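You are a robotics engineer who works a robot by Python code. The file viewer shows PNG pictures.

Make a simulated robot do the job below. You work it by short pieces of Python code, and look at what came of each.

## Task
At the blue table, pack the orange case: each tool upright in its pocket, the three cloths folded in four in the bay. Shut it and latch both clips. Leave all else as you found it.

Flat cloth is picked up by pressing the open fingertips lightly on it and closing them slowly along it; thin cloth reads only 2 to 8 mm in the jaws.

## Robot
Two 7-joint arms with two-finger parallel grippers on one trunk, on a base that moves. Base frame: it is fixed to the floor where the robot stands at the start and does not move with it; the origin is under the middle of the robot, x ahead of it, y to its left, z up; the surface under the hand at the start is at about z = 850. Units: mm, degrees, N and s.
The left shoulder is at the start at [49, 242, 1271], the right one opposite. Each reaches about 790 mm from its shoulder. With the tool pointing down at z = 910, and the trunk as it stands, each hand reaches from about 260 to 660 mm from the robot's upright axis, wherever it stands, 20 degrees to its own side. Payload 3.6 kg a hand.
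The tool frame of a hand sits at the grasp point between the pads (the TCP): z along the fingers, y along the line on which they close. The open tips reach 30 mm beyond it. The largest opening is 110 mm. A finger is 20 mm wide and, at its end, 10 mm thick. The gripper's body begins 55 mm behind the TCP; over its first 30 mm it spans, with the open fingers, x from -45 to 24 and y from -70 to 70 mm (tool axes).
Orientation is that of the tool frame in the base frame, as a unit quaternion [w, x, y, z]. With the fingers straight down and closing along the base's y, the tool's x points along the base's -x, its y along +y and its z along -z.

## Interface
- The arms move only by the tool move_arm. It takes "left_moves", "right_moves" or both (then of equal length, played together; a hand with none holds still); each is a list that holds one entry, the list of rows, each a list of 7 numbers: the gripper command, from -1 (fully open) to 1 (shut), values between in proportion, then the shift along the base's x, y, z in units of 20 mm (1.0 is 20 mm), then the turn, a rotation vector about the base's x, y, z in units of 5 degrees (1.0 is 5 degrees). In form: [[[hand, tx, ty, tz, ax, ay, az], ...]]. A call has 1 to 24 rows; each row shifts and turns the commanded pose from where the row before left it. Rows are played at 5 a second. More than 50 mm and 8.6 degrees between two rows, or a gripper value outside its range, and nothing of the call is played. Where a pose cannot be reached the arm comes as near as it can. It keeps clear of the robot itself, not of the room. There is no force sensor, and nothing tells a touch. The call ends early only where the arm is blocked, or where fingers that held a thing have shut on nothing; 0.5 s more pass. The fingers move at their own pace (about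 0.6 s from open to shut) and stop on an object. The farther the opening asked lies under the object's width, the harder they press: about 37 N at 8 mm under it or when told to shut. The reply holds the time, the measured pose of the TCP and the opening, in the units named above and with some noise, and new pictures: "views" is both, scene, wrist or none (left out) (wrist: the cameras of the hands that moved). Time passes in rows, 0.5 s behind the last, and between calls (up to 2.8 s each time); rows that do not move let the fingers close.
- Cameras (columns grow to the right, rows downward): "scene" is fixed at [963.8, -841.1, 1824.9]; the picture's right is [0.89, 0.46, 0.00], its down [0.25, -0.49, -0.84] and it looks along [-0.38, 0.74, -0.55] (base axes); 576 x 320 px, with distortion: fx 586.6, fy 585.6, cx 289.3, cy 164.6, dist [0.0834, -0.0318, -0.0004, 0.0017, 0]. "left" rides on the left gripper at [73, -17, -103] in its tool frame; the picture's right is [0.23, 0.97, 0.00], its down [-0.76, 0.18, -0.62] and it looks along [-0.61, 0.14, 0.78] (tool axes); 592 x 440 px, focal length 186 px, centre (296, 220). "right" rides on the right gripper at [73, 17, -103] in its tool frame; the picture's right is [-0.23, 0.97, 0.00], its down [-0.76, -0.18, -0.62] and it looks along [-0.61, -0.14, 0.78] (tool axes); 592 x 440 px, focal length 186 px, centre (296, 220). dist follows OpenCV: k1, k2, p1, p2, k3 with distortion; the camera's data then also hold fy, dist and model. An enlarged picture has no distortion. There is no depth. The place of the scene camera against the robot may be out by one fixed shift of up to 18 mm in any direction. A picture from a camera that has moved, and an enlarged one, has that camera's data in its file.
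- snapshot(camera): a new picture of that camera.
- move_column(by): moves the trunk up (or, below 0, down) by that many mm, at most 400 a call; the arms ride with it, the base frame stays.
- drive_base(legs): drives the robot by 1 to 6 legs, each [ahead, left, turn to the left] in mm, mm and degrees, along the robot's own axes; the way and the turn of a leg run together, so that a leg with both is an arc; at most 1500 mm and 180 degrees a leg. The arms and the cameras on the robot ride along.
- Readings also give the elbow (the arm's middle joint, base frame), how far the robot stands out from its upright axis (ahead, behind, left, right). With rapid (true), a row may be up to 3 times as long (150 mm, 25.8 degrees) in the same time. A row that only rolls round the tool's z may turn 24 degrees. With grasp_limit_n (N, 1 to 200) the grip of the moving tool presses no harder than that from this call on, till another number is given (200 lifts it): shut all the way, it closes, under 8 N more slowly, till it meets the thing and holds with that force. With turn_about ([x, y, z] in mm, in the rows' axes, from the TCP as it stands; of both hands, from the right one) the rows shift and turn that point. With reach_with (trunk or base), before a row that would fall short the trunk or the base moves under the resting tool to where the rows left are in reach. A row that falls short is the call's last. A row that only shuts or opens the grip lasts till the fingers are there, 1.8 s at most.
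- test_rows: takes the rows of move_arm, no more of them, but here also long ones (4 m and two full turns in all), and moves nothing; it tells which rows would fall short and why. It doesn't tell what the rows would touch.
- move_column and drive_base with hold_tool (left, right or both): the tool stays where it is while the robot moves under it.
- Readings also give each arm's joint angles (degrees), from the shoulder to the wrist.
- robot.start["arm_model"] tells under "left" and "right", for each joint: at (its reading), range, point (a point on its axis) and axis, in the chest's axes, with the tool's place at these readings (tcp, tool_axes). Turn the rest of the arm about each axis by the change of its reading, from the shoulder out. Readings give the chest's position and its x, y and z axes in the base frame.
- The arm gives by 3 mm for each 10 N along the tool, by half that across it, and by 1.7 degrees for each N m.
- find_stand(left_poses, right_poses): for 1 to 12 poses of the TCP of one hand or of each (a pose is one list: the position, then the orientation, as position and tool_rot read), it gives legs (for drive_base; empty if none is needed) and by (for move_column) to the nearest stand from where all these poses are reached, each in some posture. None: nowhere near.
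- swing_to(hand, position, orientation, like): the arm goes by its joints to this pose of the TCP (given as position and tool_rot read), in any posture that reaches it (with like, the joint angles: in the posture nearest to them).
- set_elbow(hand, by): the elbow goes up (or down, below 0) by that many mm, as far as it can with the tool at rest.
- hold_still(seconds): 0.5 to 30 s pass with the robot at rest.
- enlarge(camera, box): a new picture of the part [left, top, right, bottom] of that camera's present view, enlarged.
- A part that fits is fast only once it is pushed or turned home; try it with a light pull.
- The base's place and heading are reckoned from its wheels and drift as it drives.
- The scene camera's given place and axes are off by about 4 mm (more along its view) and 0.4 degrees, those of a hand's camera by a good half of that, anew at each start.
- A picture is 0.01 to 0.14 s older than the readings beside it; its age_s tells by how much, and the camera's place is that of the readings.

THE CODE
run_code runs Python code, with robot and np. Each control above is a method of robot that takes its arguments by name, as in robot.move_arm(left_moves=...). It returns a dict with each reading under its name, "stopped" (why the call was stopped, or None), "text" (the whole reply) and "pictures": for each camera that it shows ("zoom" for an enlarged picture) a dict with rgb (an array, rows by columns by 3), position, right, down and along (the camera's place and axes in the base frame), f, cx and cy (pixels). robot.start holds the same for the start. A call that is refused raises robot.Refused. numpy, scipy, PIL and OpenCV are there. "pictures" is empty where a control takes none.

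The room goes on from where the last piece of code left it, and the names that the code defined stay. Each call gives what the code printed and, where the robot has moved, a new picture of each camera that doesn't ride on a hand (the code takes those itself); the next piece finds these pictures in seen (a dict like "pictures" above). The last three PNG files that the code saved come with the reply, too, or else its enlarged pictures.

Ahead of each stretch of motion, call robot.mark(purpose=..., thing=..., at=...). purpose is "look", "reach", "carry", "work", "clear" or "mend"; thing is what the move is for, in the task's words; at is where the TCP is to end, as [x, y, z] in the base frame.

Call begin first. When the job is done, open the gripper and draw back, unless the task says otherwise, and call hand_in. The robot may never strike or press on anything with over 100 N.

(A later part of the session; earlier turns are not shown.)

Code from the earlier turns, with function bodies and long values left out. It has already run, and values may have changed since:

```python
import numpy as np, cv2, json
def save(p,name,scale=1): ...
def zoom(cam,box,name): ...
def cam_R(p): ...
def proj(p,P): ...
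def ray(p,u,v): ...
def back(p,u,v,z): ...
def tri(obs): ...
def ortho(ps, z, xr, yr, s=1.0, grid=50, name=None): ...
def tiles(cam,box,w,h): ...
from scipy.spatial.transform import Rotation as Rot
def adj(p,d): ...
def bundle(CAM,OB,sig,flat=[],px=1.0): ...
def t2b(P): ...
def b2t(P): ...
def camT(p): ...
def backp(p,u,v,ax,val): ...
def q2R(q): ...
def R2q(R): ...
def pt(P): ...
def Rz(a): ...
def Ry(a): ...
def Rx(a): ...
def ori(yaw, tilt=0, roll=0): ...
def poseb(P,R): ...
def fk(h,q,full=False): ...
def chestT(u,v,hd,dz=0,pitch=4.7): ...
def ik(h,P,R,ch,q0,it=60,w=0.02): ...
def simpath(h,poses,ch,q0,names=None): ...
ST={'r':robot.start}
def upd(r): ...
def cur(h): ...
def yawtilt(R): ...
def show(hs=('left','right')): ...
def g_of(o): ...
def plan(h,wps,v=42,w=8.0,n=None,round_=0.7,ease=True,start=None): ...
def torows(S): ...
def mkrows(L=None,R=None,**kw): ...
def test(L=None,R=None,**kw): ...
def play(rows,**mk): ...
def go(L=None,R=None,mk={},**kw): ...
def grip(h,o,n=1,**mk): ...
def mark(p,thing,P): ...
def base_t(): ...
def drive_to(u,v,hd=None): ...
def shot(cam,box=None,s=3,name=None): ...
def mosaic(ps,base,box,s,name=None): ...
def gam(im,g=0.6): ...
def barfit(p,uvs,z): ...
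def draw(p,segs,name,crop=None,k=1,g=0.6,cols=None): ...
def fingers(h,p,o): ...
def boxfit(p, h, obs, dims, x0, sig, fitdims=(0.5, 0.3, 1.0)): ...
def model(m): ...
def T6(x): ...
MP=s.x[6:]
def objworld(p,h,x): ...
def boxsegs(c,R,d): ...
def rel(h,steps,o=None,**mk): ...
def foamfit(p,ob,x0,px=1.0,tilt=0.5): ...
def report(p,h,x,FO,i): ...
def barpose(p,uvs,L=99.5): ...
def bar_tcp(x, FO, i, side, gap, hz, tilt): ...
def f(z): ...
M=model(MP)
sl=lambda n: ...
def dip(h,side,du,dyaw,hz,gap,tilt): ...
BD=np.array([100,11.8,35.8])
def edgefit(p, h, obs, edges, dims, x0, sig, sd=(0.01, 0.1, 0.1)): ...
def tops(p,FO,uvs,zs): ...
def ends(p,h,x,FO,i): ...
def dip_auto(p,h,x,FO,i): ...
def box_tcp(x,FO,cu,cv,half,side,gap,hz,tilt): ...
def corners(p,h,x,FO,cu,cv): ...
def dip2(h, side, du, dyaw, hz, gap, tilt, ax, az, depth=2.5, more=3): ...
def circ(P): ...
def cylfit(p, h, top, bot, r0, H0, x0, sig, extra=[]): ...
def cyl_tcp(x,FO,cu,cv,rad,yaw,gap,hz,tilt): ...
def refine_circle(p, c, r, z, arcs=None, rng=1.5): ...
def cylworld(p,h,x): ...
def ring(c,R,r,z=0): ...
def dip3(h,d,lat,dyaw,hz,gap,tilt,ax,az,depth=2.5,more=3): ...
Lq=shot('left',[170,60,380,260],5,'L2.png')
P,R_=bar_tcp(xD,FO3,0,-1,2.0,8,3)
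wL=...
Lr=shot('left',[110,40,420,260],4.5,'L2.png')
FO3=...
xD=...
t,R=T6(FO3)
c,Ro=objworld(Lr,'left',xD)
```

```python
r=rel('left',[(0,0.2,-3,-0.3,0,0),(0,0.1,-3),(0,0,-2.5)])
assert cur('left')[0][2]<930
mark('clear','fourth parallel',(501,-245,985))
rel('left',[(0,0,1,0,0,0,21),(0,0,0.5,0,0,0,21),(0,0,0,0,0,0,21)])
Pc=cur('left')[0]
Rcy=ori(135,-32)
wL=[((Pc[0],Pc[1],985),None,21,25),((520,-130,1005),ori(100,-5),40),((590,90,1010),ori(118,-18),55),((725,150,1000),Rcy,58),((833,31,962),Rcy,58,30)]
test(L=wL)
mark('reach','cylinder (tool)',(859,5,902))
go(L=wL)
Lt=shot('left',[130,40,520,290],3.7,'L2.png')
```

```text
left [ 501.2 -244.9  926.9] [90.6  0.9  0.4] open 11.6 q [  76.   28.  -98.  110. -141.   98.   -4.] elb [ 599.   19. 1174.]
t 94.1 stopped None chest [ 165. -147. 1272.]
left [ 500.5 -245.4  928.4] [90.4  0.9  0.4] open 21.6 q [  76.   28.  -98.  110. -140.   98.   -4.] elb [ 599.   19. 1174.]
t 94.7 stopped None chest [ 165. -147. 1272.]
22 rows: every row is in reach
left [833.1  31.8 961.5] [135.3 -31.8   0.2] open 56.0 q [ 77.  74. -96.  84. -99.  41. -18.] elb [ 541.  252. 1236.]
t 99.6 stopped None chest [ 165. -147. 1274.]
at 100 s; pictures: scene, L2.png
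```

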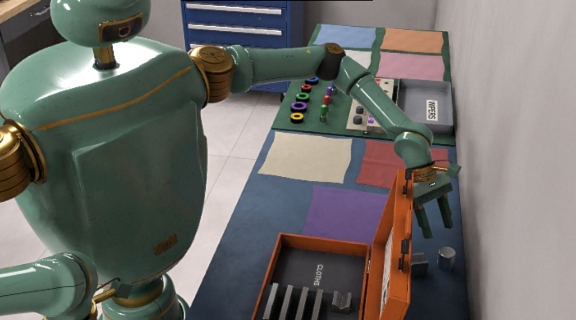

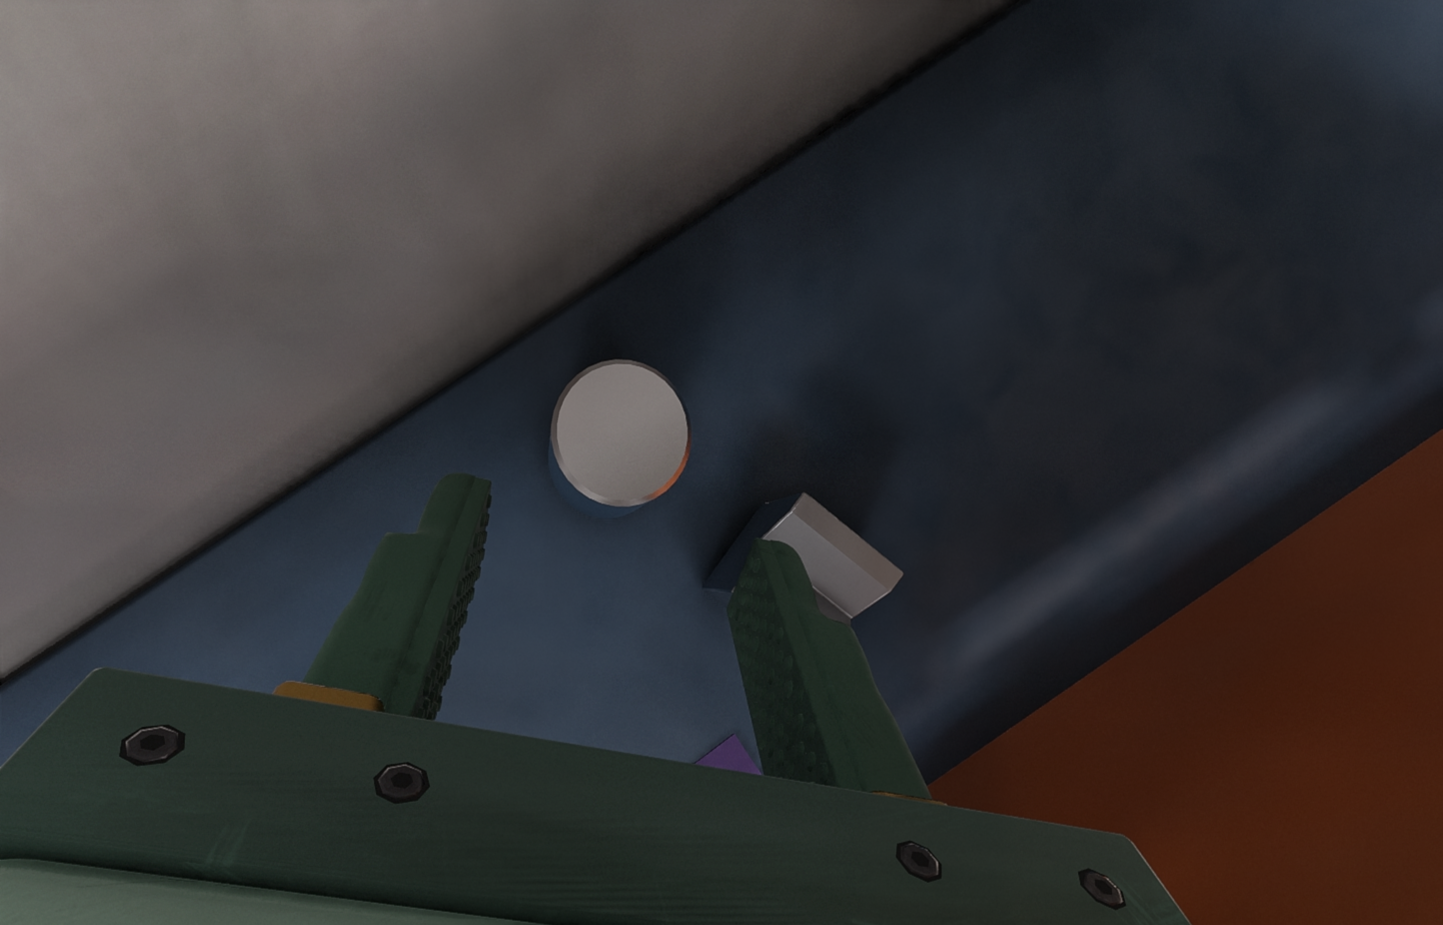

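```python
for z in (894,896,898):
    cc,rr=circ([back(Lt,*uv,z) for uv in [(552,433),(691,433),(620,359),(622,507)]]); print(z,cc,rr)
print('V2 far edge',back(Lt,805,492,887.4),back(Lt,904,573,887.4),'purple',back(Lt,736,734,851.4),'wall',back(Lt,0,685,851.4),back(Lt,1020,0,851.4))
cc,rr=circ([back(Lt,*uv,896) for uv in [(552,433),(691,433),(620,359),(622,507)]])
Rcy=ori(135,-32); P=np.r_[cc,883]-Rcy[:,2]*21.5; print(P)
go(L=[(P-Rcy[:,2]*35,Rcy,56,25),(P,None,54,18)])
grip('left',0)
Lu=shot('left',[220,100,380,270],6,'L2.png')
```

```text
894 [868.78615912  -4.63659051] 19.384129336043173
896 [868.60001143  -4.18672808] 19.18325752947437
898 [868.41386374  -3.73686564] 18.982385722878014
V2 far edge [826.51626188 -43.0514169  887.4       ] [788.79829534 -56.92392953 887.4       ] purple [763.54633083   8.61833474 851.4       ] wall [914.60015109 194.85049757 851.4       ] [ 917.55568124 -203.57199932  851.4       ]
[860.54375707   3.86952629 901.23303407]
left [860.8   3.5 901.3] [ 1.352e+02 -3.210e+01  1.000e-01] open 53.2 q [ 73.  62. -98.  68. -89.  34. -23.] elb [ 570.  202. 1203.]
t 101.2 stopped None chest [ 165. -147. 1272.]
left [860.7   3.4 901.4] [ 1.354e+02 -3.220e+01  1.000e-01] open 37.2 q [ 73.  62. -98.  69. -90.  34. -23.] elb [ 569.  202. 1203.]
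t 101.7 stopped None chest [ 165. -147. 1272.]
at 102 s; pictures: scene, L2.png
```

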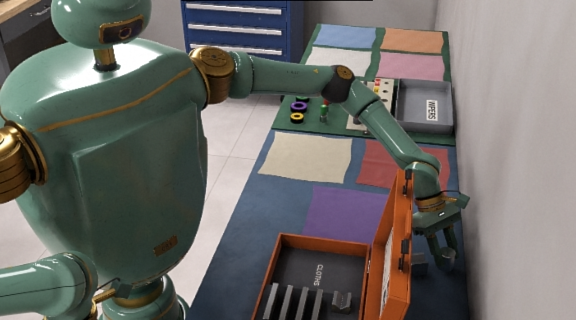

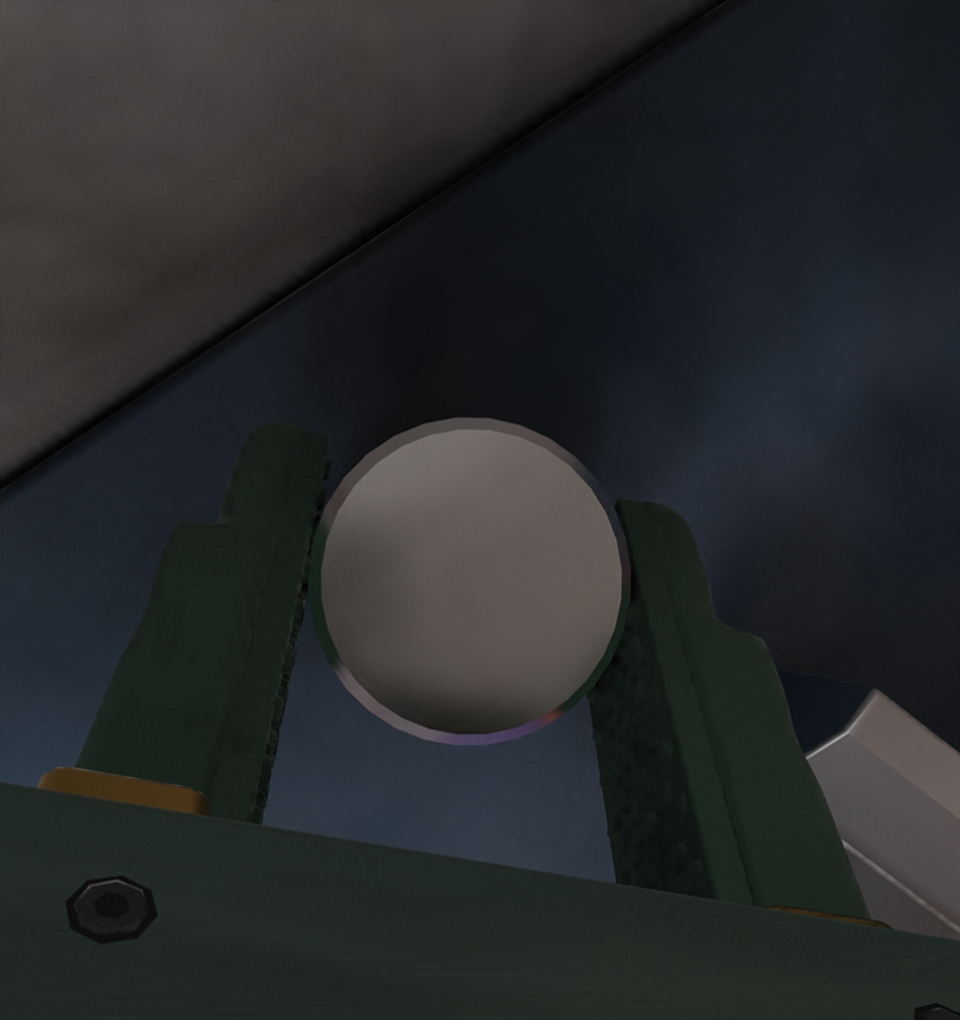

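```python
pts0=[(308,580),(631,575),(470,417),(470,746)]
def topcircle(p,pts0,R=19.0,z=896):
    for i in range(3):
        cc,rr=circ([back(p,*uv,z) for uv in pts0]); z=p['position'][2]-(p['position'][2]-z)*R/rr
    return np.r_[cc,z]
ct=topcircle(Lu,pts0); print(ct)
Pt,Rt=Lu['tcp']['left']
CY=dict(top=Rt.T@(ct-Pt),ax=Rt.T@np.array([0,0,1.]),H=ct[2]-851.4)
print(CY)
pk=np.array([547.5,-343.0,892])
Rp=ori(135,-32.1)
def cy_tcp(bottom,R): return bottom-R@(CY['top']-CY['ax']*CY['H'])
P=cy_tcp(pk+np.array([-27,0,9]),Rp); print(P)
wL=[((852,14,955),None,0,25),((800,70,1000),None,0),((715,150,1015),None,0),((590,90,1015),None,0),((510,-150,1010),None,0),((P[0],P[1]+3,1000),Rp,0,35),(P,None,0,18)]
test(L=wL)
ch=chestT(*base_t()); _=simpath('left',[(w_[0],Rp) for w_ in wL],ch,ST['r']['left_joint angles'])
```

```text
[867.83059661  -3.99893381 897.36616656]
{'top': array([6.55535473, 0.28595298, 8.90527583]), 'ax': array([ 0.53355626,  0.00097195, -0.84576402]), 'H': np.float64(45.96616656432366)}
[ 513.48056991 -335.63935385  951.02634366]
27 rows: left hand would fall short: row 12, 13, 14, 15, 16, 17, 18, 19 (row 12: joint 4 at its end (1 is at the shoulder); short by 45.0 mm and 0.0 degrees; another posture of the arm reaches the last pose; with reach_with the robot looks for a place from which the rows are in reach)
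l 0 [  72.   70.  -88.   79. -100.   43.  -20.] err 0 0 worst 0 elb [ 555.  233. 1220.] reach 500
l 1 [  67.   87.  -81.   96. -102.   46.  -20.] err 0 0 worst 0 elb [ 500.  294. 1252.] reach 446
l 2 [ 57. 107. -80. 110. -86.  35. -28.] err 0 0 worst 0 elb [ 418.  339. 1315.] reach 391
l 3 [  55.  117.  -88.  141. -131.   29.   20.] err 0 0 worst 0 elb [ 374.  346. 1346.] reach 258
l 4 [ 109.   46. -135.  142. -162.   84.   83.] err 54 17 worst 86 elb [ 610.  116. 1307.] reach 252
l 5 [ 104.   14. -121.  119. -154.   77.   84.] err 0 0 worst 23 elb [ 597.  -62. 1304.] reach 357
l 6 [  98.   11. -124.  114. -160.   75.   88.] err 0 0 worst 0 elb [ 594.  -74. 1269.] reach 377
at 102 s; pictures: scene
```

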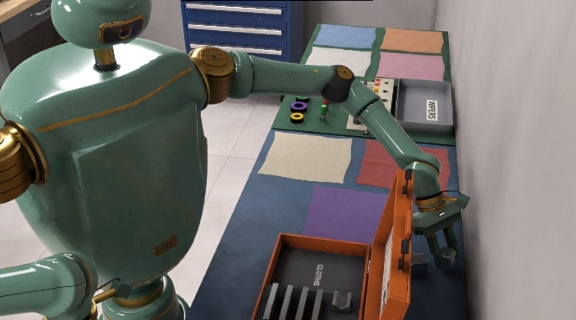

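```python
Rp=ori(120,-32.1); P=cy_tcp(pk+np.array([-27,0,9]),Rp); print(P)
wL=[((852,14,955),None,0,25),((800,70,990),None,0),((720,120,995),ori(130,-30),0),((645,60,995),ori(120,-27),0),((620,-140,1000),ori(120,-27),0),((P[0]+8,P[1]+5,1000),Rp,0,35),(P,None,0,18)]
r=test(L=wL)
ch=chestT(*base_t()); _=simpath('left',[(w_[0],w_[1] if w_[1] is not None else (Rcy if i<2 else Rp)) for i,w_ in enumerate(wL)],ch,ST['r']['left_joint angles'])
# clearance of hand points to the lid (box in its own frame) and the wall
def handpts(o=40):
    Ps=[]
    for x in (-22,24):
        for y in np.linspace(-62,62,7):
            for z in (-55,-80,-102): Ps.append((x,y,z))
    for y in (-22,22):
        for z in (-55,-100): Ps.append((-46,y,z))
    for a in np.linspace(0,6.28,12):
        for z in (-105,-135,-165): Ps.append((39*np.cos(a),39*np.sin(a),z))
        Ps.append((50*np.cos(a),50*np.sin(a),-195))
    for x in (-10,10):
        for s in (-1,1):
            for z in (30,0,-50): Ps+=[(x,s*o/2,z),(x,s*(o/2+(10 if z>0 else 15)),z)]
    return np.array(Ps,float)
def campts(h):
    s=-1 if h=='left' else 1
    return np.array([(x,s*17+y,z) for x,z in ((63,-112),(83,-95),(99,-115),(79,-132)) for y in (-17,17)],float)
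LID=dict(h=np.array([695.,0,898]),vl=-10,vr=-392)
def lidclear(X):
    a=np.radians(10); d=X-LID['h']; s=d[:,0]*np.sin(a)+d[:,2]*np.cos(a); n=d[:,0]*np.cos(a)-d[:,2]*np.sin(a)
    q=np.stack([np.maximum(-n,n-36),np.maximum(-s,s-228),np.maximum(X[:,1]-LID['vl'],LID['vr']-X[:,1])],1)
    return np.linalg.norm(np.maximum(q,0),axis=1)+np.minimum(q.max(1),0)
def clear(h,wps,**kw):
    S=plan(h,wps,**kw); out=[]
    for P_,R_,o in S:
        X=P_+np.vstack([handpts(max(o,38)),campts(h)])@R_.T; out.append((lidclear(X).min(),914-X[:,0].max(),X[:,2].min()))
    out=np.array(out); print('lid',out[:,0].round().astype(int).tolist(),'\nwall min',out[:,1].min().round(),'z min',out[:,2].min().round())
clear('left',wL)
```

```text
[ 515.62482659 -334.07339959  951.02634366]
25 rows: every row is in reach
l 0 [  72.   70.  -88.   79. -100.   44.  -20.] err 0 0 worst 0 elb [ 555.  233. 1220.] reach 501
l 1 [  66.   86.  -81.   95. -101.   45.  -19.] err 0 0 worst 0 elb [ 503.  293. 1249.] reach 449
l 2 [ 55. 101. -78. 109. -91.  38. -28.] err 0 0 worst 0 elb [ 444.  330. 1296.] reach 397
l 3 [  46.  103.  -71.  126. -107.   39.  -14.] err 0 0 worst 0 elb [ 443.  328. 1310.] reach 326
l 4 [  56.   66.  -68.  129. -147.   78.   12.] err 0 0 worst 0 elb [ 552.  223. 1185.] reach 311
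l 5 [  85.   27. -101.  120. -160.   82.   50.] err 0 0 worst 0 elb [ 611.    7. 1215.] reach 353
l 6 [  89.   22. -115.  115. -162.   71.   64.] err 0 0 worst 0 elb [ 608.  -22. 1226.] reach 372
lid [29, 28, 28, 25, 22, 33, 57, 77, 79, 73, 63, 39, 37, 41, 46, 54, 68, 83, 99, 114, 129, 141, 146, 146, 146, 146] 
wall min 13.0 z min 871.0
at 102 s; pictures: scene
```

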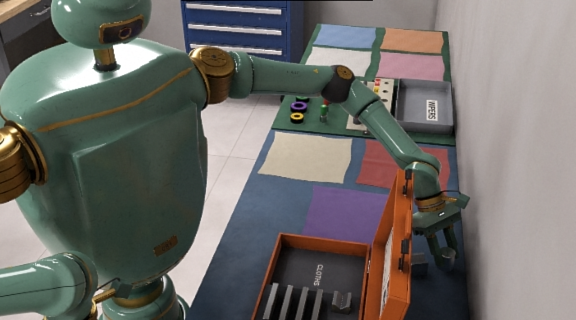

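```python
Rp=ori(108,-32.1); P=cy_tcp(pk+np.array([-27,0,9]),Rp); print(P)
wL=[((852,14,955),None,0,25),((800,70,990),None,0),((720,120,995),ori(130,-30),0),((645,60,995),ori(118,-27),0),((620,-140,1000),ori(112,-27),0),((P[0]+8,P[1]+5,1000),Rp,0,35),(P,None,0,18)]
r=test(L=wL,n=24)
mark('carry','cylinder to its pocket',(543,-334,927))
go(L=wL,n=24)
Lv=shot('left',[130,30,470,280],4.4,'L2.png')
```

```text
[ 517.58730541 -333.25486168  951.02634366]
24 rows: every row is in reach
left [ 517.6 -333.1  951.4] [107.8 -32.1   0.3] open 37.2 q [  74.   29.  -97.  114. -160.   71.   34.] elb [ 596.   27. 1165.]
t 107.7 stopped None chest [ 165. -147. 1273.]
at 108 s; pictures: scene, L2.png
```

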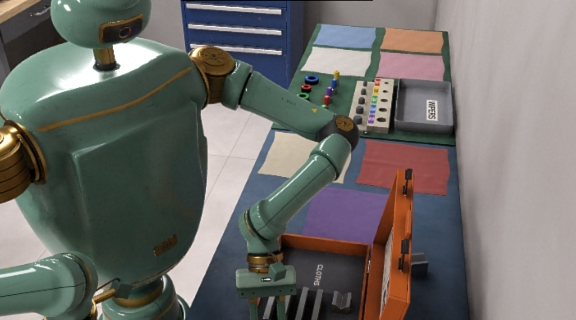

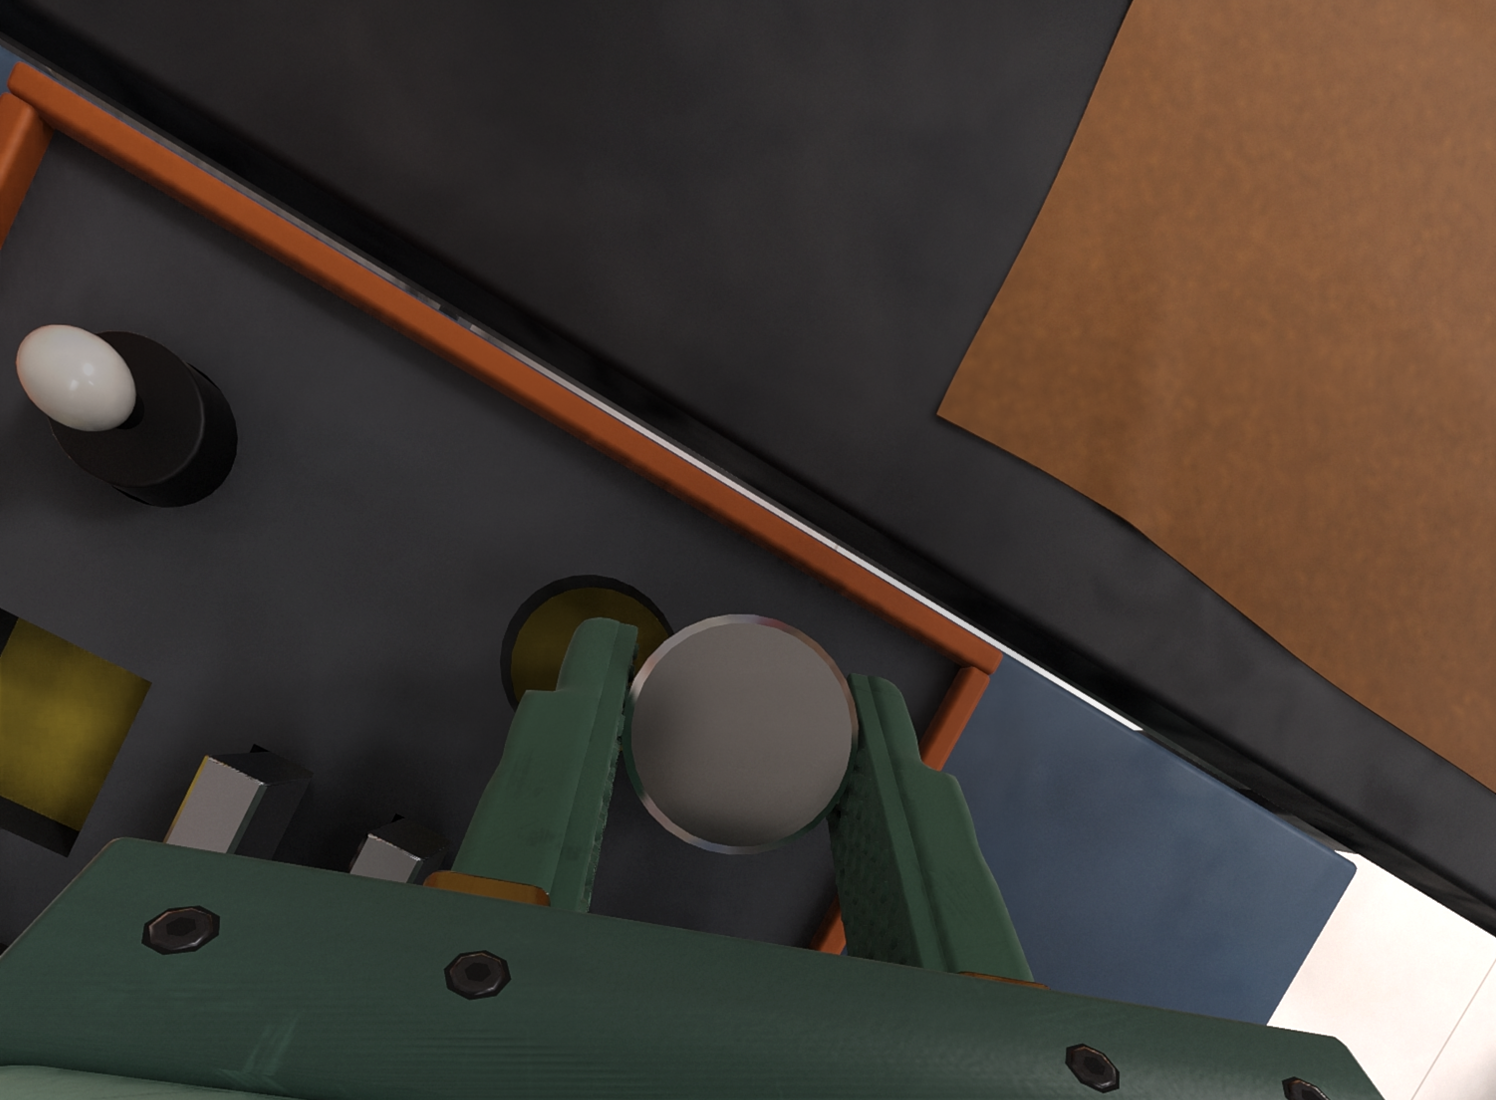

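```python
arc=[(514,712),(501,660),(520,608),(590,574),(650,595),(674,630)]
for z in (890.5,891.8,893):
    cs,rs=circ([back(Lv,*uv,z) for uv in arc])
    ang=lambda uv:np.degrees(np.arctan2(*(back(Lv,*uv,z)[:2]-cs)[::-1]))
    a0,a1=ang(arc[0]),ang(arc[-1])
    pts=refine_circle(Lv,cs,rs,z,[(a1%360+3,a1%360+(a0-a1)%360-4)],1.0); c2,r2=circ(pts)
    sm,rsm=circ([back(Lv,*uv,z) for uv in [(190,363),(222,392),(238,440),(220,487),(170,507),(113,486)]])
    print(z,cs.round(2),round(rs,2),c2.round(2),round(r2,2),len(pts),'small',sm.round(2),round(rsm,2),np.linalg.norm(sm-c2).round(2))
Fv=foamfit(Lv,dict(q2nr=(152,683),q2nl=(68,858),s4fr=(253,743),s3fr=(398,814)),FO3)
t,R=T6(Fv); print(t+R@np.array([48.2,-98.7,0]))
Pt,Rt=Lv['tcp']['left']; ctop=topcircle(Lv,[(622,733),(860,730),(741,613),(741,855)],z=947); print('top',ctop,Pt+Rt@CY['top'],'axis',Rt@CY['ax'],'bottom',ctop-Rt@CY['ax']*CY['H'])
```

```text
890.5 [ 549.94 -343.94] 19.95 [ 550.26 -343.79] 19.71 30 small [ 646.76 -343.28] 14.69 96.5
891.8 [ 549.84 -343.87] 19.81 [ 550.16 -343.72] 19.57 30 small [ 645.99 -343.22] 14.59 95.82
893 [ 549.76 -343.81] 19.68 [ 550.08 -343.66] 19.44 30 small [ 645.27 -343.16] 14.5 95.2
foam [ 5.0063e+02 -2.4628e+02  8.9253e+02 -5.0000e-02  8.0000e-02  9.2000e-01] res 1.5
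[ 550.40597582 -344.19528096  892.54601935]
top [ 520.33176409 -342.88714468  947.83015045] [ 520.45126146 -343.0037253   947.33961765] axis [ 0.00341529 -0.00170494  0.99999271] bottom [ 520.17477614 -342.80877494  901.86431878]
at 108 s; pictures: none, as the robot has not moved
```

```python
pk=np.array([550.15,-343.7,891.7]); dcy=np.array([np.cos(np.radians(-72.2)),np.sin(np.radians(-72.2)),0])
CY['top']=Rt.T@(np.array([520.35,-342.9,947.5])-Pt)
Rp2=Rot.from_rotvec(-np.radians(6)*np.cross(dcy,[0,0,1])).as_matrix()@Rt
P=cy_tcp(pk-0.9*dcy+np.array([0,0,4.6]),Rp2); print(P,yawtilt(Rp2))
go(L=[(P,Rp2,0,10)],round_=0.5)
Lw=shot('left',[130,30,470,280],4.4,'L2.png')
Fw_guess=Fv
```

```text
[ 548.91749822 -338.14662684  946.94125471] [107.8 -26.1   0.3]
left [ 548.7 -338.1  947.6] [ 1.074e+02 -2.610e+01 -1.000e-01] open 37.2 q [  78.   27.  -98.  105. -147.   71.   26.] elb [ 600.   13. 1182.]
t 109.0 stopped None chest [ 165. -147. 1272.]
at 109 s; pictures: scene, L2.png
```

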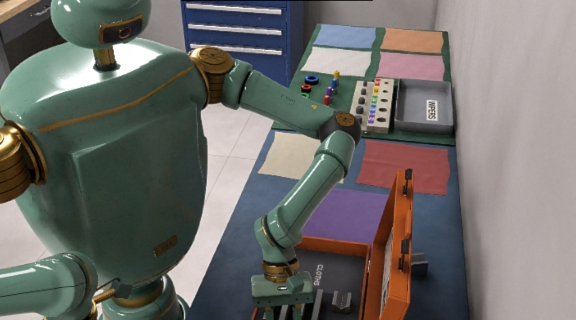

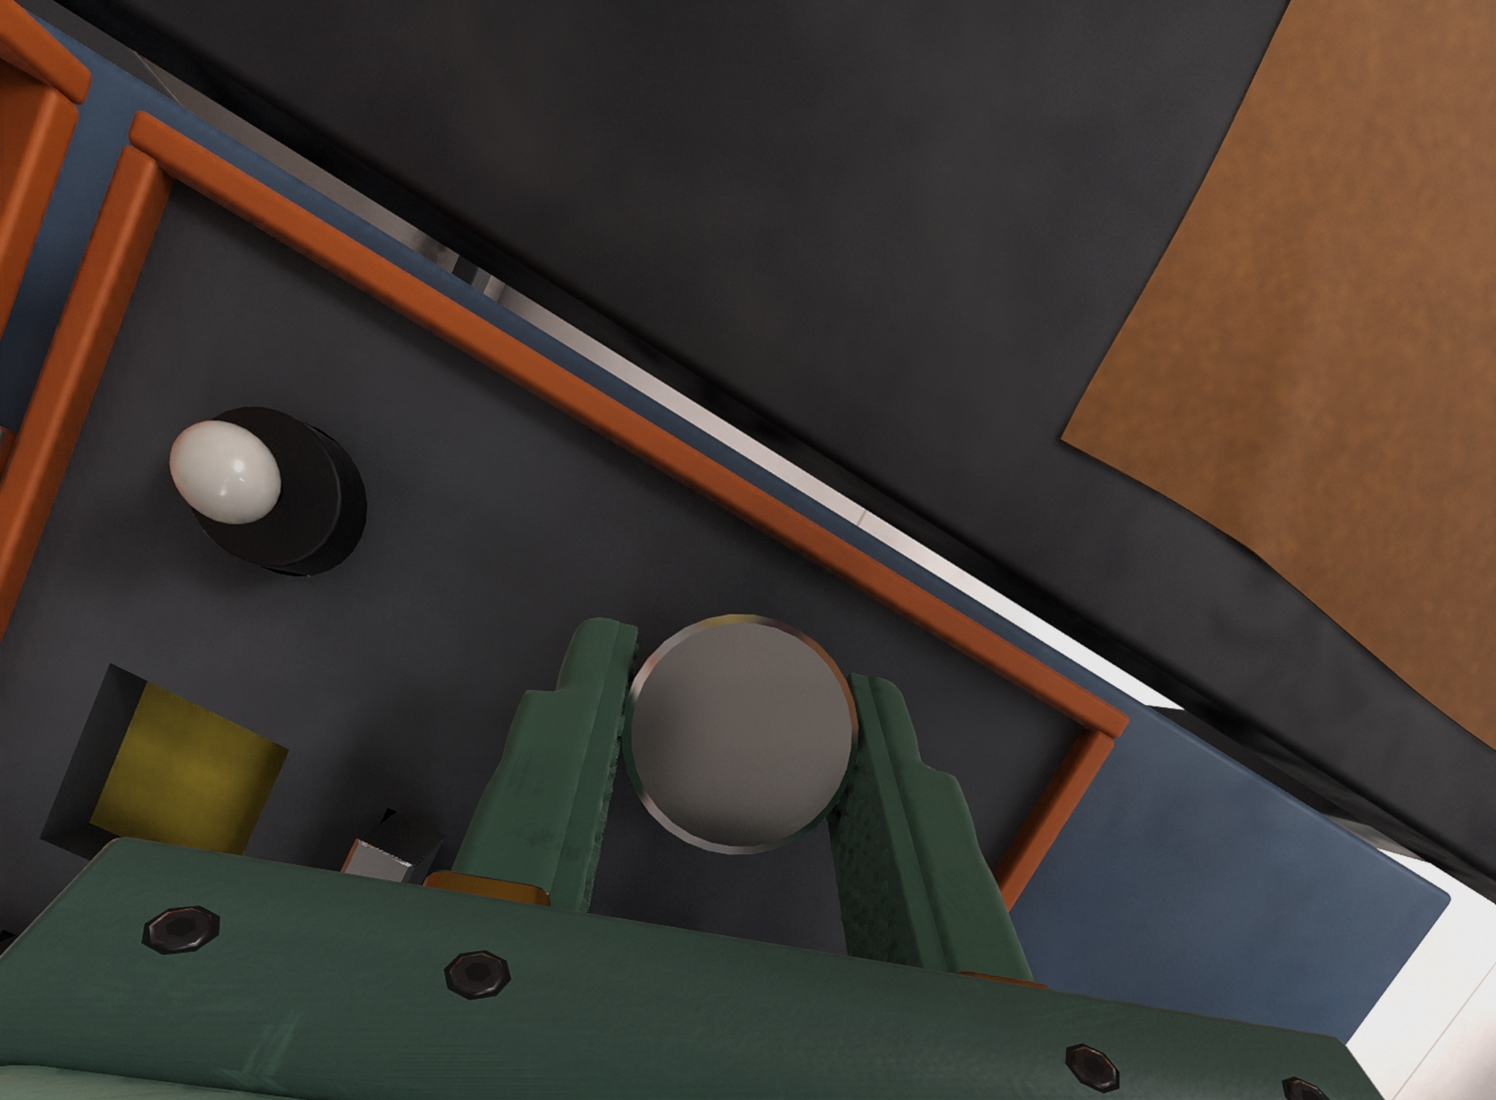

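```python
for a,b,z in [((152,683),(289,750),891.7),((253,743),(388,808),891.7),((965,667),(1086,731),891.7),((54,130),(175,180),891.7),((1004,654),(1130,719),896),((936,415),(1059,439),852)]:
    A,B=back(Lv,*a,z),back(Lw,*b,z); print(A.round(1),(B-A).round(2))
Pt,Rt=Lw['tcp']['left']; ctop=topcircle(Lw,[(622,733),(860,730),(741,613),(741,855)],z=947); print('top',ctop,Pt+Rt@CY['top'],'axis',Rt@CY['ax'],'bottom',ctop-Rt@CY['ax']*CY['H'],pk)
```

```text
[ 627.  -296.9  891.7] [-0.26 -0.22  0.  ]
[ 604.6 -295.1  891.7] [-0.65 -0.12  0.  ]
[ 475.4 -385.6  891.7] [-0.92  0.63  0.  ]
[ 684.6 -383.4  891.7] [-0.55 -0.42  0.  ]
[ 470.2 -391.4  896. ] [-0.98  0.04  0.  ]
[ 503.9 -450.2  852. ] [-0.6  -0.29  0.  ]
top [ 551.37125672 -347.53722169  943.19903099] [ 551.22883142 -347.4593843   942.6534802 ] axis [ 0.02979866 -0.10345498  0.99418766] bottom [ 550.00152658 -342.78179303  897.50003531] [ 550.15 -343.7   891.7 ]
at 109 s; pictures: none, as the robot has not moved
```

```python
dip3('left',dcy,(-0.65,-0.2),0,3.45,1.5,6.1,30.2,49.9,depth=2.2,more=3.5)
Lw=shot('left',[130,30,470,280],3,'L2.png')
```

```text
left [ 547.  -334.3  933.5] [107.6 -32.   -0.2] open 37.2 q [  73.   30.  -98.  108. -156.   66.   31.] elb [ 595.   32. 1161.]
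t 111.3 stopped None chest [ 165. -147. 1272.]
at 111 s; pictures: scene, L2.png
```

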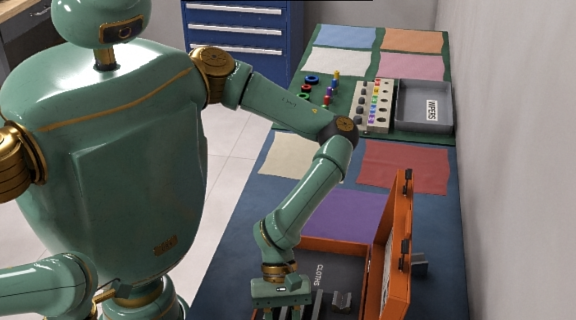

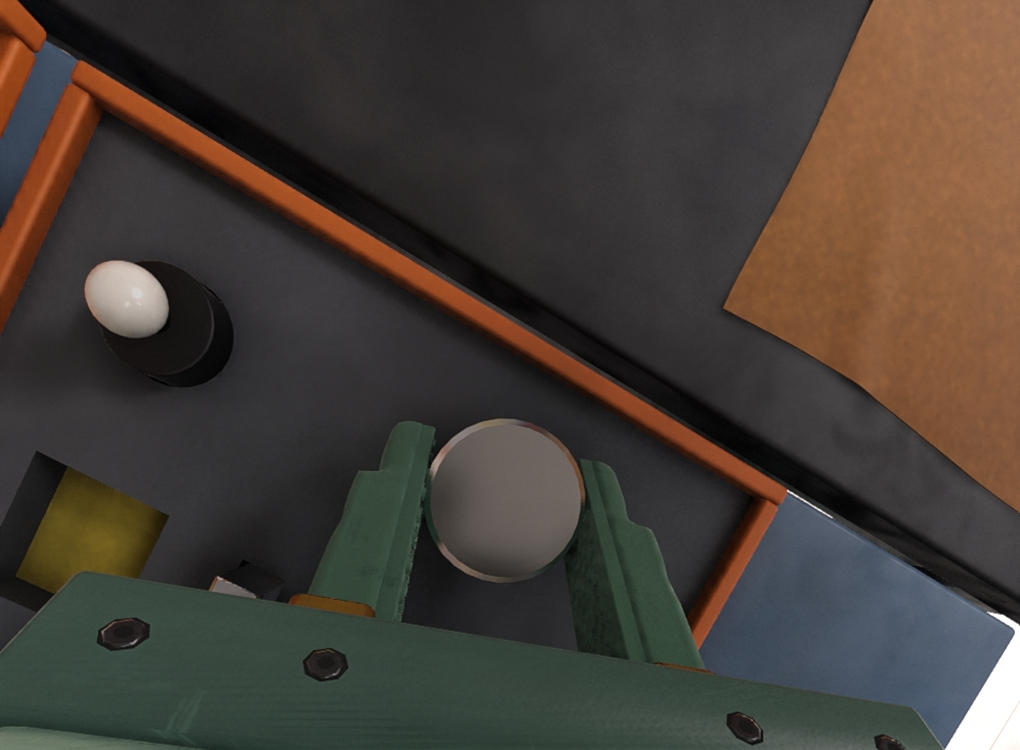

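```python
r=rel('left',[(0,0.1,-3),(0,0,-3),(0,0,-2)])
assert cur('left')[0][2]<930
mark('clear','cylinder',(547,-334,985))
rel('left',[(0,0,0.5,0,0,0,48),(0,0,0.5,0,0,0,48),(0,0,0,0,0,0,48)])
LID=dict(h=np.array([693.,0,898]),vl=-11,vr=-392)
V2c=np.array([800.8,-32.3,851.4])
def v2pose(yaw,tilt,c=V2c):
    R=ori(yaw,-tilt); xh=ori(yaw)[:,0]
    return c+xh*6+np.array([0,0,18+10*np.sin(np.radians(tilt))])-R[:,2]*30,R
for yaw in (100,105,110.3):
    for tilt in (25,30,35,40,45):
        P,R=v2pose(yaw,tilt); X=P+np.vstack([handpts(58),campts('left')])@R.T
        print(yaw,tilt,P.round(),'lid',lidclear(X).min().round(1),'wall',(914-X[:,0].max()).round())
```

```text
left [ 547.1 -333.9  925.7] [ 1.077e+02 -3.190e+01 -1.000e-01] open 37.2 q [  72.   29.  -98.  107. -157.   65.   31.] elb [ 594.   31. 1157.]
t 112.4 stopped None chest [ 165. -147. 1272.]
left [ 545.8 -334.2  926.8] [ 1.075e+02 -3.190e+01 -1.000e-01] open 48.4 q [  72.   29.  -98.  107. -156.   65.   31.] elb [ 594.   31. 1157.]
t 113.3 stopped None chest [ 165. -147. 1272.]
100 25 [800. -26. 901.] lid -8.0 wall 54.0
100 30 [799. -23. 900.] lid -4.3 wall 55.0
100 35 [799. -21. 900.] lid -4.4 wall 56.0
100 40 [798. -19. 899.] lid -2.3 wall 57.0
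100 45 [798. -17. 898.] lid 4.5 wall 59.0
105 25 [799. -26. 901.] lid -10.3 wall 55.0
105 30 [798. -24. 900.] lid -10.1 wall 57.0
105 35 [798. -21. 900.] lid -5.2 wall 59.0
105 40 [797. -19. 899.] lid -6.7 wall 61.0
105 45 [797. -18. 898.] lid -1.5 wall 63.0
110.3 25 [798. -26. 901.] lid -15.0 wall 58.0
110.3 30 [798. -24. 900.] lid -11.3 wall 61.0
110.3 35 [797. -22. 900.] lid -7.7 wall 63.0
110.3 40 [796. -20. 899.] lid -7.6 wall 66.0
110.3 45 [796. -18. 898.] lid -8.0 wall 68.0
at 113 s; pictures: scene
```

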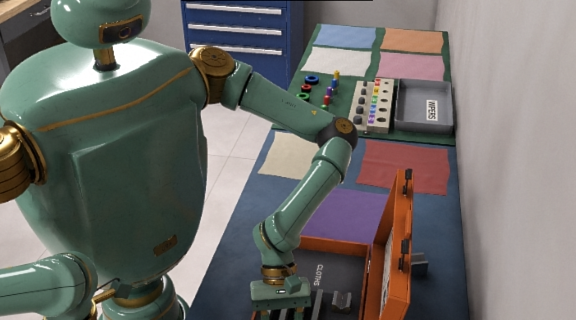

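```python
def v2pose(yaw,tilt,off,c=V2c):
    R=ori(yaw,-tilt); xh=ori(yaw)[:,0]
    return c+xh*6-R[:,1]*off+np.array([0,0,18+10*np.sin(np.radians(tilt))])-R[:,2]*30,R
for yaw in (102,106,110.3):
    for tilt in (28,35):
        for off in (20,26):
            P,R=v2pose(yaw,tilt,off); X=P+np.vstack([handpts(40+2*off+12),campts('left')])@R.T
            print(yaw,tilt,off,P.round(),'lid',lidclear(X).min().round(1),'wall',(914-X[:,0].max()).round())
ch=chestT(*base_t())
for tilt in (28,35):
    _=simpath('left',[((640,-140,1000),ori(150,-tilt)),((636,-276,990),ori(180,-tilt)),((636,-276,926),ori(180,-tilt))],ch,[46,103,-71,126,-107,39,-14])
```

```text
102 28 20 [819. -20. 901.] lid 6.0 wall 34.0
102 28 26 [825. -19. 901.] lid 11.6 wall 22.0
102 35 20 [818. -17. 900.] lid 10.3 wall 35.0
102 35 26 [824. -16. 900.] lid 15.8 wall 23.0
106 28 20 [818. -19. 901.] lid 3.0 wall 35.0
106 28 26 [824. -17. 901.] lid 8.9 wall 24.0
106 35 20 [817. -16. 900.] lid 6.9 wall 36.0
106 35 26 [823. -14. 900.] lid 12.8 wall 25.0
110.3 28 20 [817. -18. 901.] lid 1.4 wall 37.0
110.3 28 26 [822. -16. 901.] lid 7.0 wall 26.0
110.3 35 20 [816. -15. 900.] lid 4.5 wall 37.0
110.3 35 26 [821. -13. 900.] lid 10.1 wall 26.0
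l 0 [  71.   61.  -85.  129. -162.   90.   46.] err 0 0 worst 0 elb [ 577.  192. 1202.] reach 312
l 1 [  99.   22. -116.  103. -146.   92.   92.] err 0 0 worst 0 elb [ 611.  -21. 1280.] reach 420
l 2 [  95.   18. -124.   97. -146.   82.  100.] err 0 0 worst 0 elb [ 605.  -43. 1256.] reach 442
l 0 [  82.   62. -101.  132. -162.   83.   59.] err 23 7 worst 23 elb [ 581.  193. 1227.] reach 297
l 1 [ 103.   17. -124.  105. -149.   91.  101.] err 0 0 worst 14 elb [ 604.  -43. 1300.] reach 413
l 2 [  97.   14. -129.   98. -152.   85.  108.] err 0 0 worst 0 elb [ 598.  -62. 1264.] reach 436
at 113 s; pictures: none, as the robot has not moved
```

```python
Pg,Rg=v2pose(104,33,25); Ph=Pg-Rg[:,2]*70; print(Pg,Ph)
Pc=cur('left')[0]
wL=[((Pc[0],Pc[1]+8,985),None,48,25),((615,-140,1000),ori(106,-27),60),((640,60,995),ori(104,-27),80),((735,130,990),ori(104,-31),100),(Ph,Rg,102,30)]
test(L=wL); clear('left',wL)
```

```text
[822.5561213  -16.21989913 900.00650739] [813.33291375  20.77236584 958.71344714]
22 rows: every row is in reach
lid [105, 106, 109, 111, 106, 93, 80, 66, 53, 43, 35, 28, 23, 47, 71, 90, 95, 84, 62, 39, 17, 15, 13] 
wall min 35.0 z min 896.0
at 113 s; pictures: scene
```

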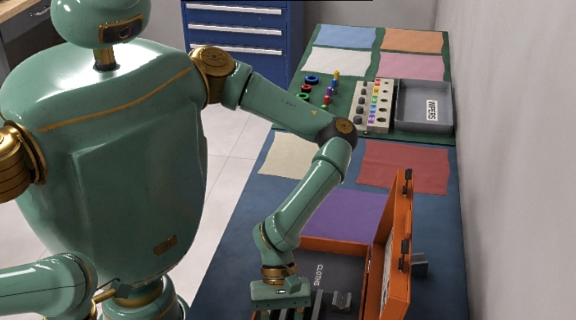

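```python
Ph=Pg-Rg[:,2]*70+np.array([9,4,0])
wL=[((Pc[0],Pc[1]+8,985),None,48,25),((612,-140,1000),ori(106,-27),56),((632,60,995),ori(104,-27),70),((735,130,990),ori(104,-31),100),(Ph,Rg,102,30)]
test(L=wL); clear('left',wL)
mark('reach','second V-block (tool)',Pg)
go(L=wL)
Lx=shot('left',[130,30,592,290],3.2,'L2.png'); Sx=shot('scene',[370,160,490,290],6,'S.png')
```

```text
22 rows: every row is in reach
lid [105, 106, 109, 111, 106, 94, 80, 67, 55, 47, 42, 37, 33, 54, 75, 92, 96, 85, 63, 41, 23, 22, 22] 
wall min 26.0 z min 896.0
left [823.6  25.3 959.2] [104.  -33.2   0.2] open 100.4 q [  82.   70. -102.   70.  -67.   54.  -80.] elb [ 556.  233. 1235.]
t 118.2 stopped None chest [ 165. -147. 1273.]
at 118 s; pictures: scene, L2.png, S.png
```

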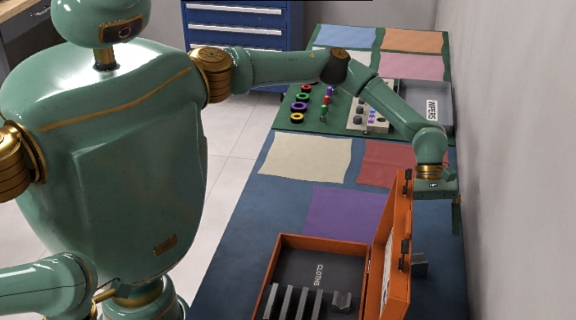

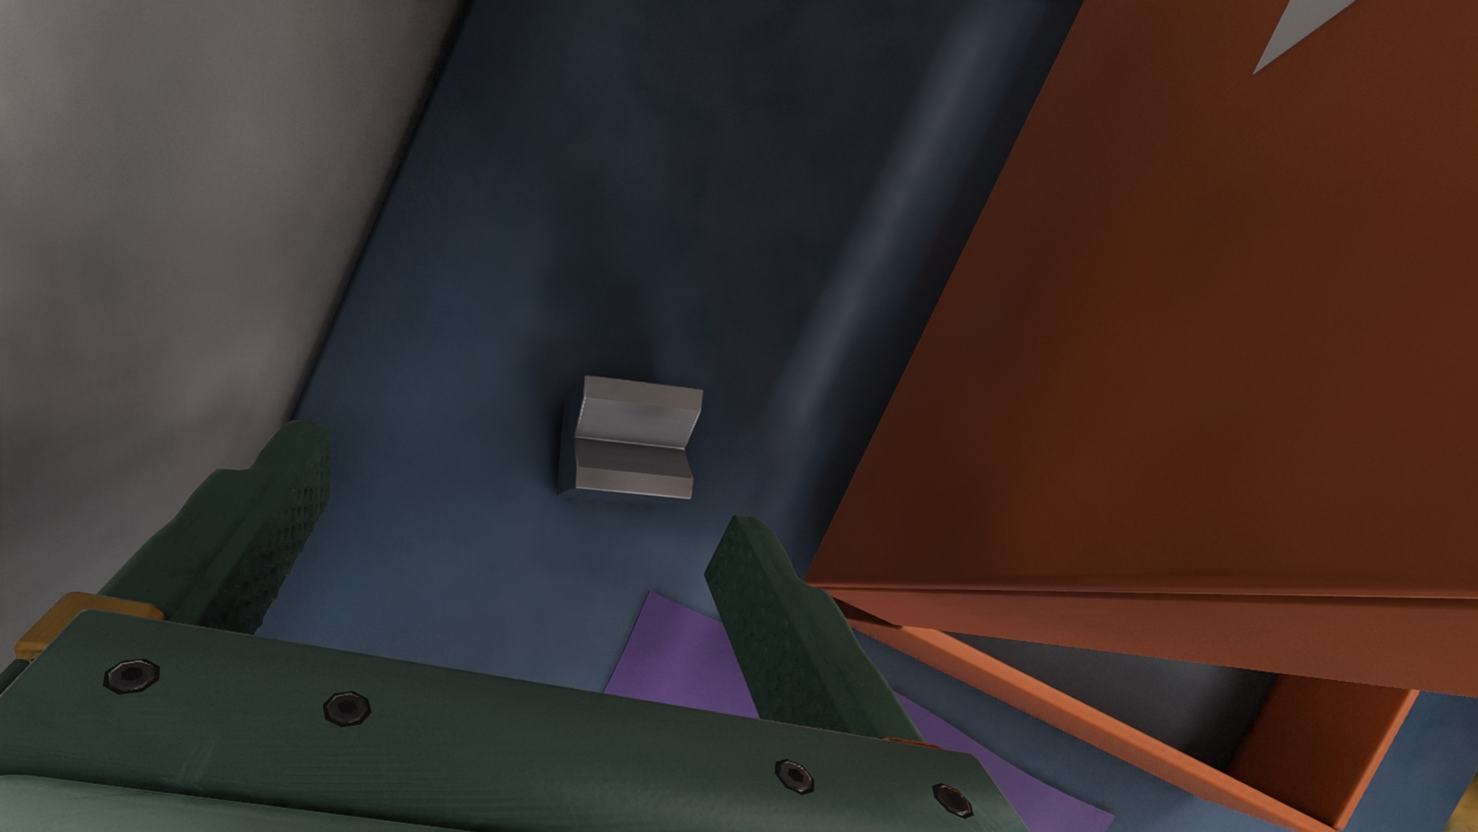

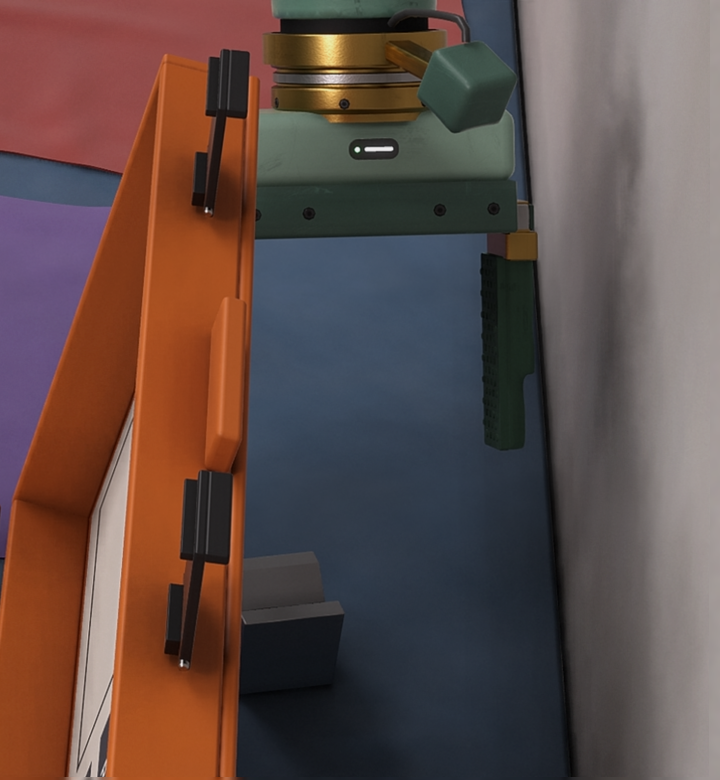

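```python
Pv=np.array([back(Lx,*uv,887.4) for uv in [(585,376),(703,390),(691,499),(576,488)]]); print(Pv.round(1),Pv.mean(0),[np.linalg.norm(Pv[i]-Pv[i-1]).round(1) for i in range(4)])
lc=backp(Lx,806,580,2,892); print('lid corner',lc, 'lid edge up',backp(Lx,1477,590,1,lc[1]))
V2c=np.r_[Pv.mean(0)[:2],851.4]
Pg,Rg=v2pose(105,33,25,V2c); print(Pg)
wL=[(Pg-Rg[:,2]*30+np.array([1,0,0]),Rg,104,25),(Pg,Rg,104,16)]
clear('left',wL)
```

```text
[[825.7 -43.3 887.4]
 [787.7 -57.4 887.4]
 [775.4 -23.3 887.4]
 [813.1  -9.4 887.4]] [800.46301678 -33.33983927 887.4       ] [np.float64(36.2), np.float64(40.6), np.float64(36.3), np.float64(40.2)]
lid corner [726.86146741 -15.14731594 892.        ] lid edge up [ 743.23669881  -15.14731594 1035.68133832]
[821.93518805 -16.88249081 900.00650739]
lid [23, 22, 20, 13, 11, 11, 12] 
wall min 24.0 z min 869.0
at 118 s; pictures: none, as the robot has not moved
```

```python
go(L=wL)
rel('left',[(0,0,0,0,0,0,o) for o in (92,80,66,52,42,20,0)])
Ly=shot('left',[220,100,400,270],6,'L2.png')
```

```text
left [821.  -16.9 899.6] [ 1.05e+02 -3.35e+01 -1.00e-01] open 103.2 q [  74.   62. -100.   66.  -63.   45.  -77.] elb [ 571.  200. 1204.]
t 119.8 stopped None chest [ 165. -147. 1273.]
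left [821.  -17.2 900. ] [105.3 -33.2   0. ] open 40.0 q [  74.   62. -101.   66.  -64.   45.  -76.] elb [ 572.  199. 1204.]
t 122.8 stopped None chest [ 165. -147. 1273.]
at 123 s; pictures: scene, L2.png
```

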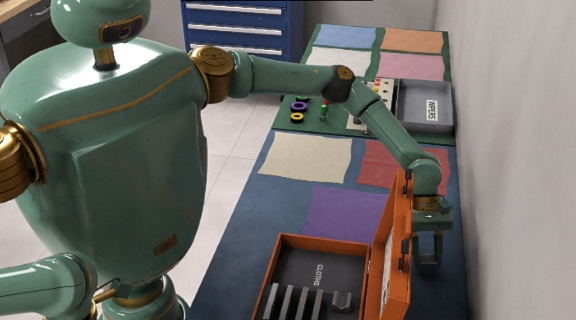

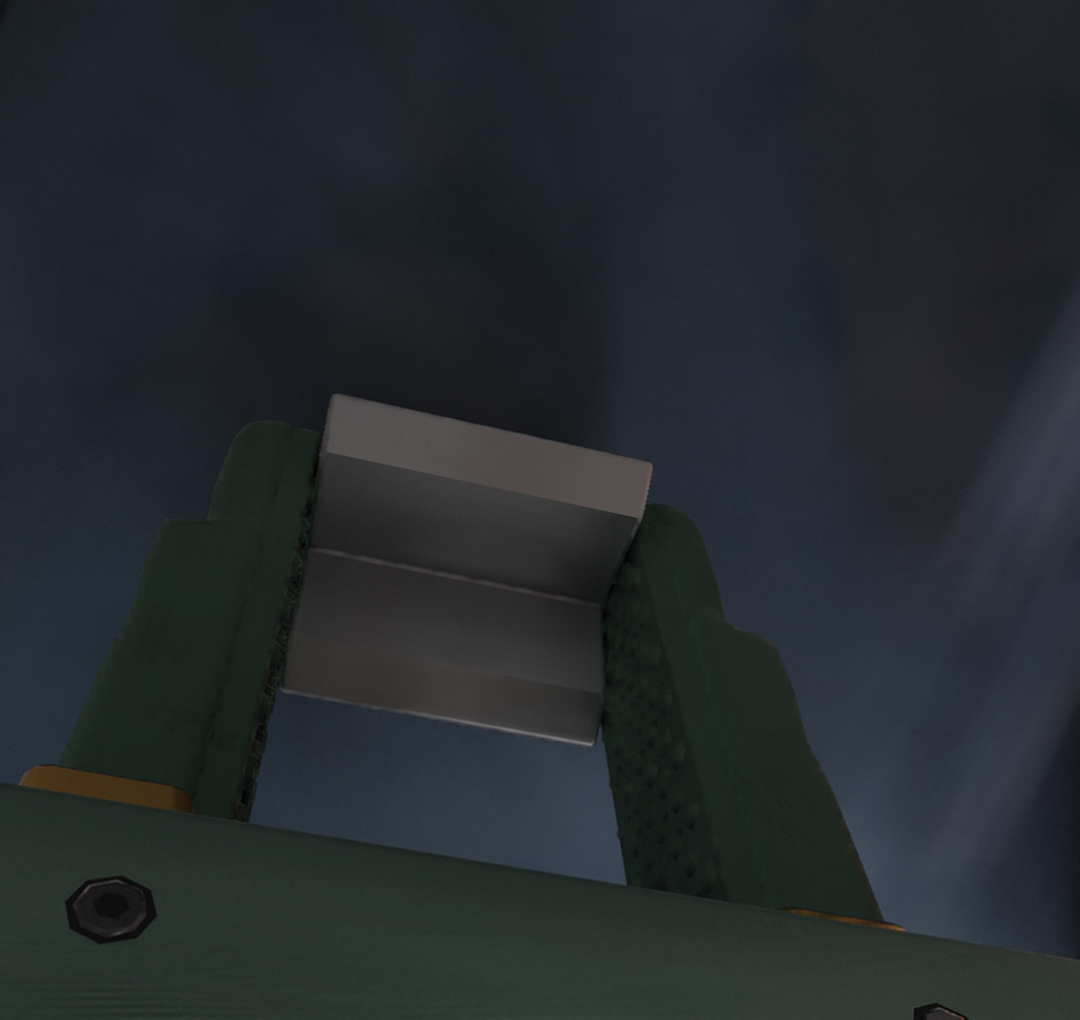

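```python
Pt,Rt=Ly['tcp']['left']
Pv=np.array([back(Ly,*uv,887.4) for uv in [(333,393),(654,463),(595,746),(279,691)]]); print(Pv.round(1),[np.linalg.norm(Pv[i]-Pv[i-1]).round(1) for i in range(4)])
rv0=np.degrees(Rot.from_matrix(Rt.T@ori(105.3)).as_rotvec()); c0=Rt.T@(Pv.mean(0)-[0,0,18]-Pt); print(rv0,c0)
VD2=np.array([35.9,39.9,36])
xW=edgefit(Ly,'left',[(1,-1,-1,333,393),(1,1,-1,654,463),(-1,1,-1,595,746),(-1,-1,-1,279,691)],[],VD2,np.r_[c0,rv0],np.array([3,3,1.5,.25,.25,.6]),(0.1,0.1,0.1))
FO4=np.array([498.0,-245.6,891.8,-0.3,0.2,0.6])
def obj_tcp(x,c,Ro):
    to,Rl=T6(x); Rt=Ro@Rl.T; return c-Rt@to,Rt
t,R=T6(FO4)
pq=t+R@np.array([MP[3],MP[7],0]); print(pq)
Ro=R@ori(180,6); low=pq+R@np.array([MP[4]/2-2-12,0,8]); c=low-Ro@np.array([xW[6]/2,0,xW[8]/2])
P,Rp=obj_tcp(xW,c,Ro); print(P,yawtilt(Rp))
wL=[((820,5,950),None,0,25),((790,75,985),None,0),((715,125,995),ori(112,-29),0),((635,55,1000),ori(125,-24),0),((622,-140,1005),ori(155,-22),0),((P[0]-4,P[1]+3,1000),Rp,0,35),(P,None,0,18)]
test(L=wL,n=24); clear('left',wL,n=24)
```

```text
[[847.7 -40.5 887.4]
 [808.5 -51.3 887.4]
 [799.  -16.2 887.4]
 [838.1  -5.2 887.4]] [np.float64(36.6), np.float64(40.7), np.float64(36.4), np.float64(40.5)]
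[ 2.71249311e-02 -3.31886447e+01  1.43184746e-02] [-7.23575857  0.74148365 31.8322594 ]
fit [-6.170e+00  4.800e-01  3.002e+01  3.000e-02 -3.315e+01 -4.000e-02
  3.590e+01  3.992e+01  3.600e+01] res 1.1
[ 642.40206534 -276.49615827  891.46223894]
[ 623.1161973  -275.90640343  948.83691646] [-179.3  -27.     0.4]
24 rows: every row is in reach
lid [11, 10, 12, 12, 29, 49, 63, 83, 91, 84, 75, 60, 44, 43, 46, 51, 54, 57, 59, 62, 63, 59, 55, 52, 51] 
wall min 36.0 z min 869.0
at 123 s; pictures: scene
```

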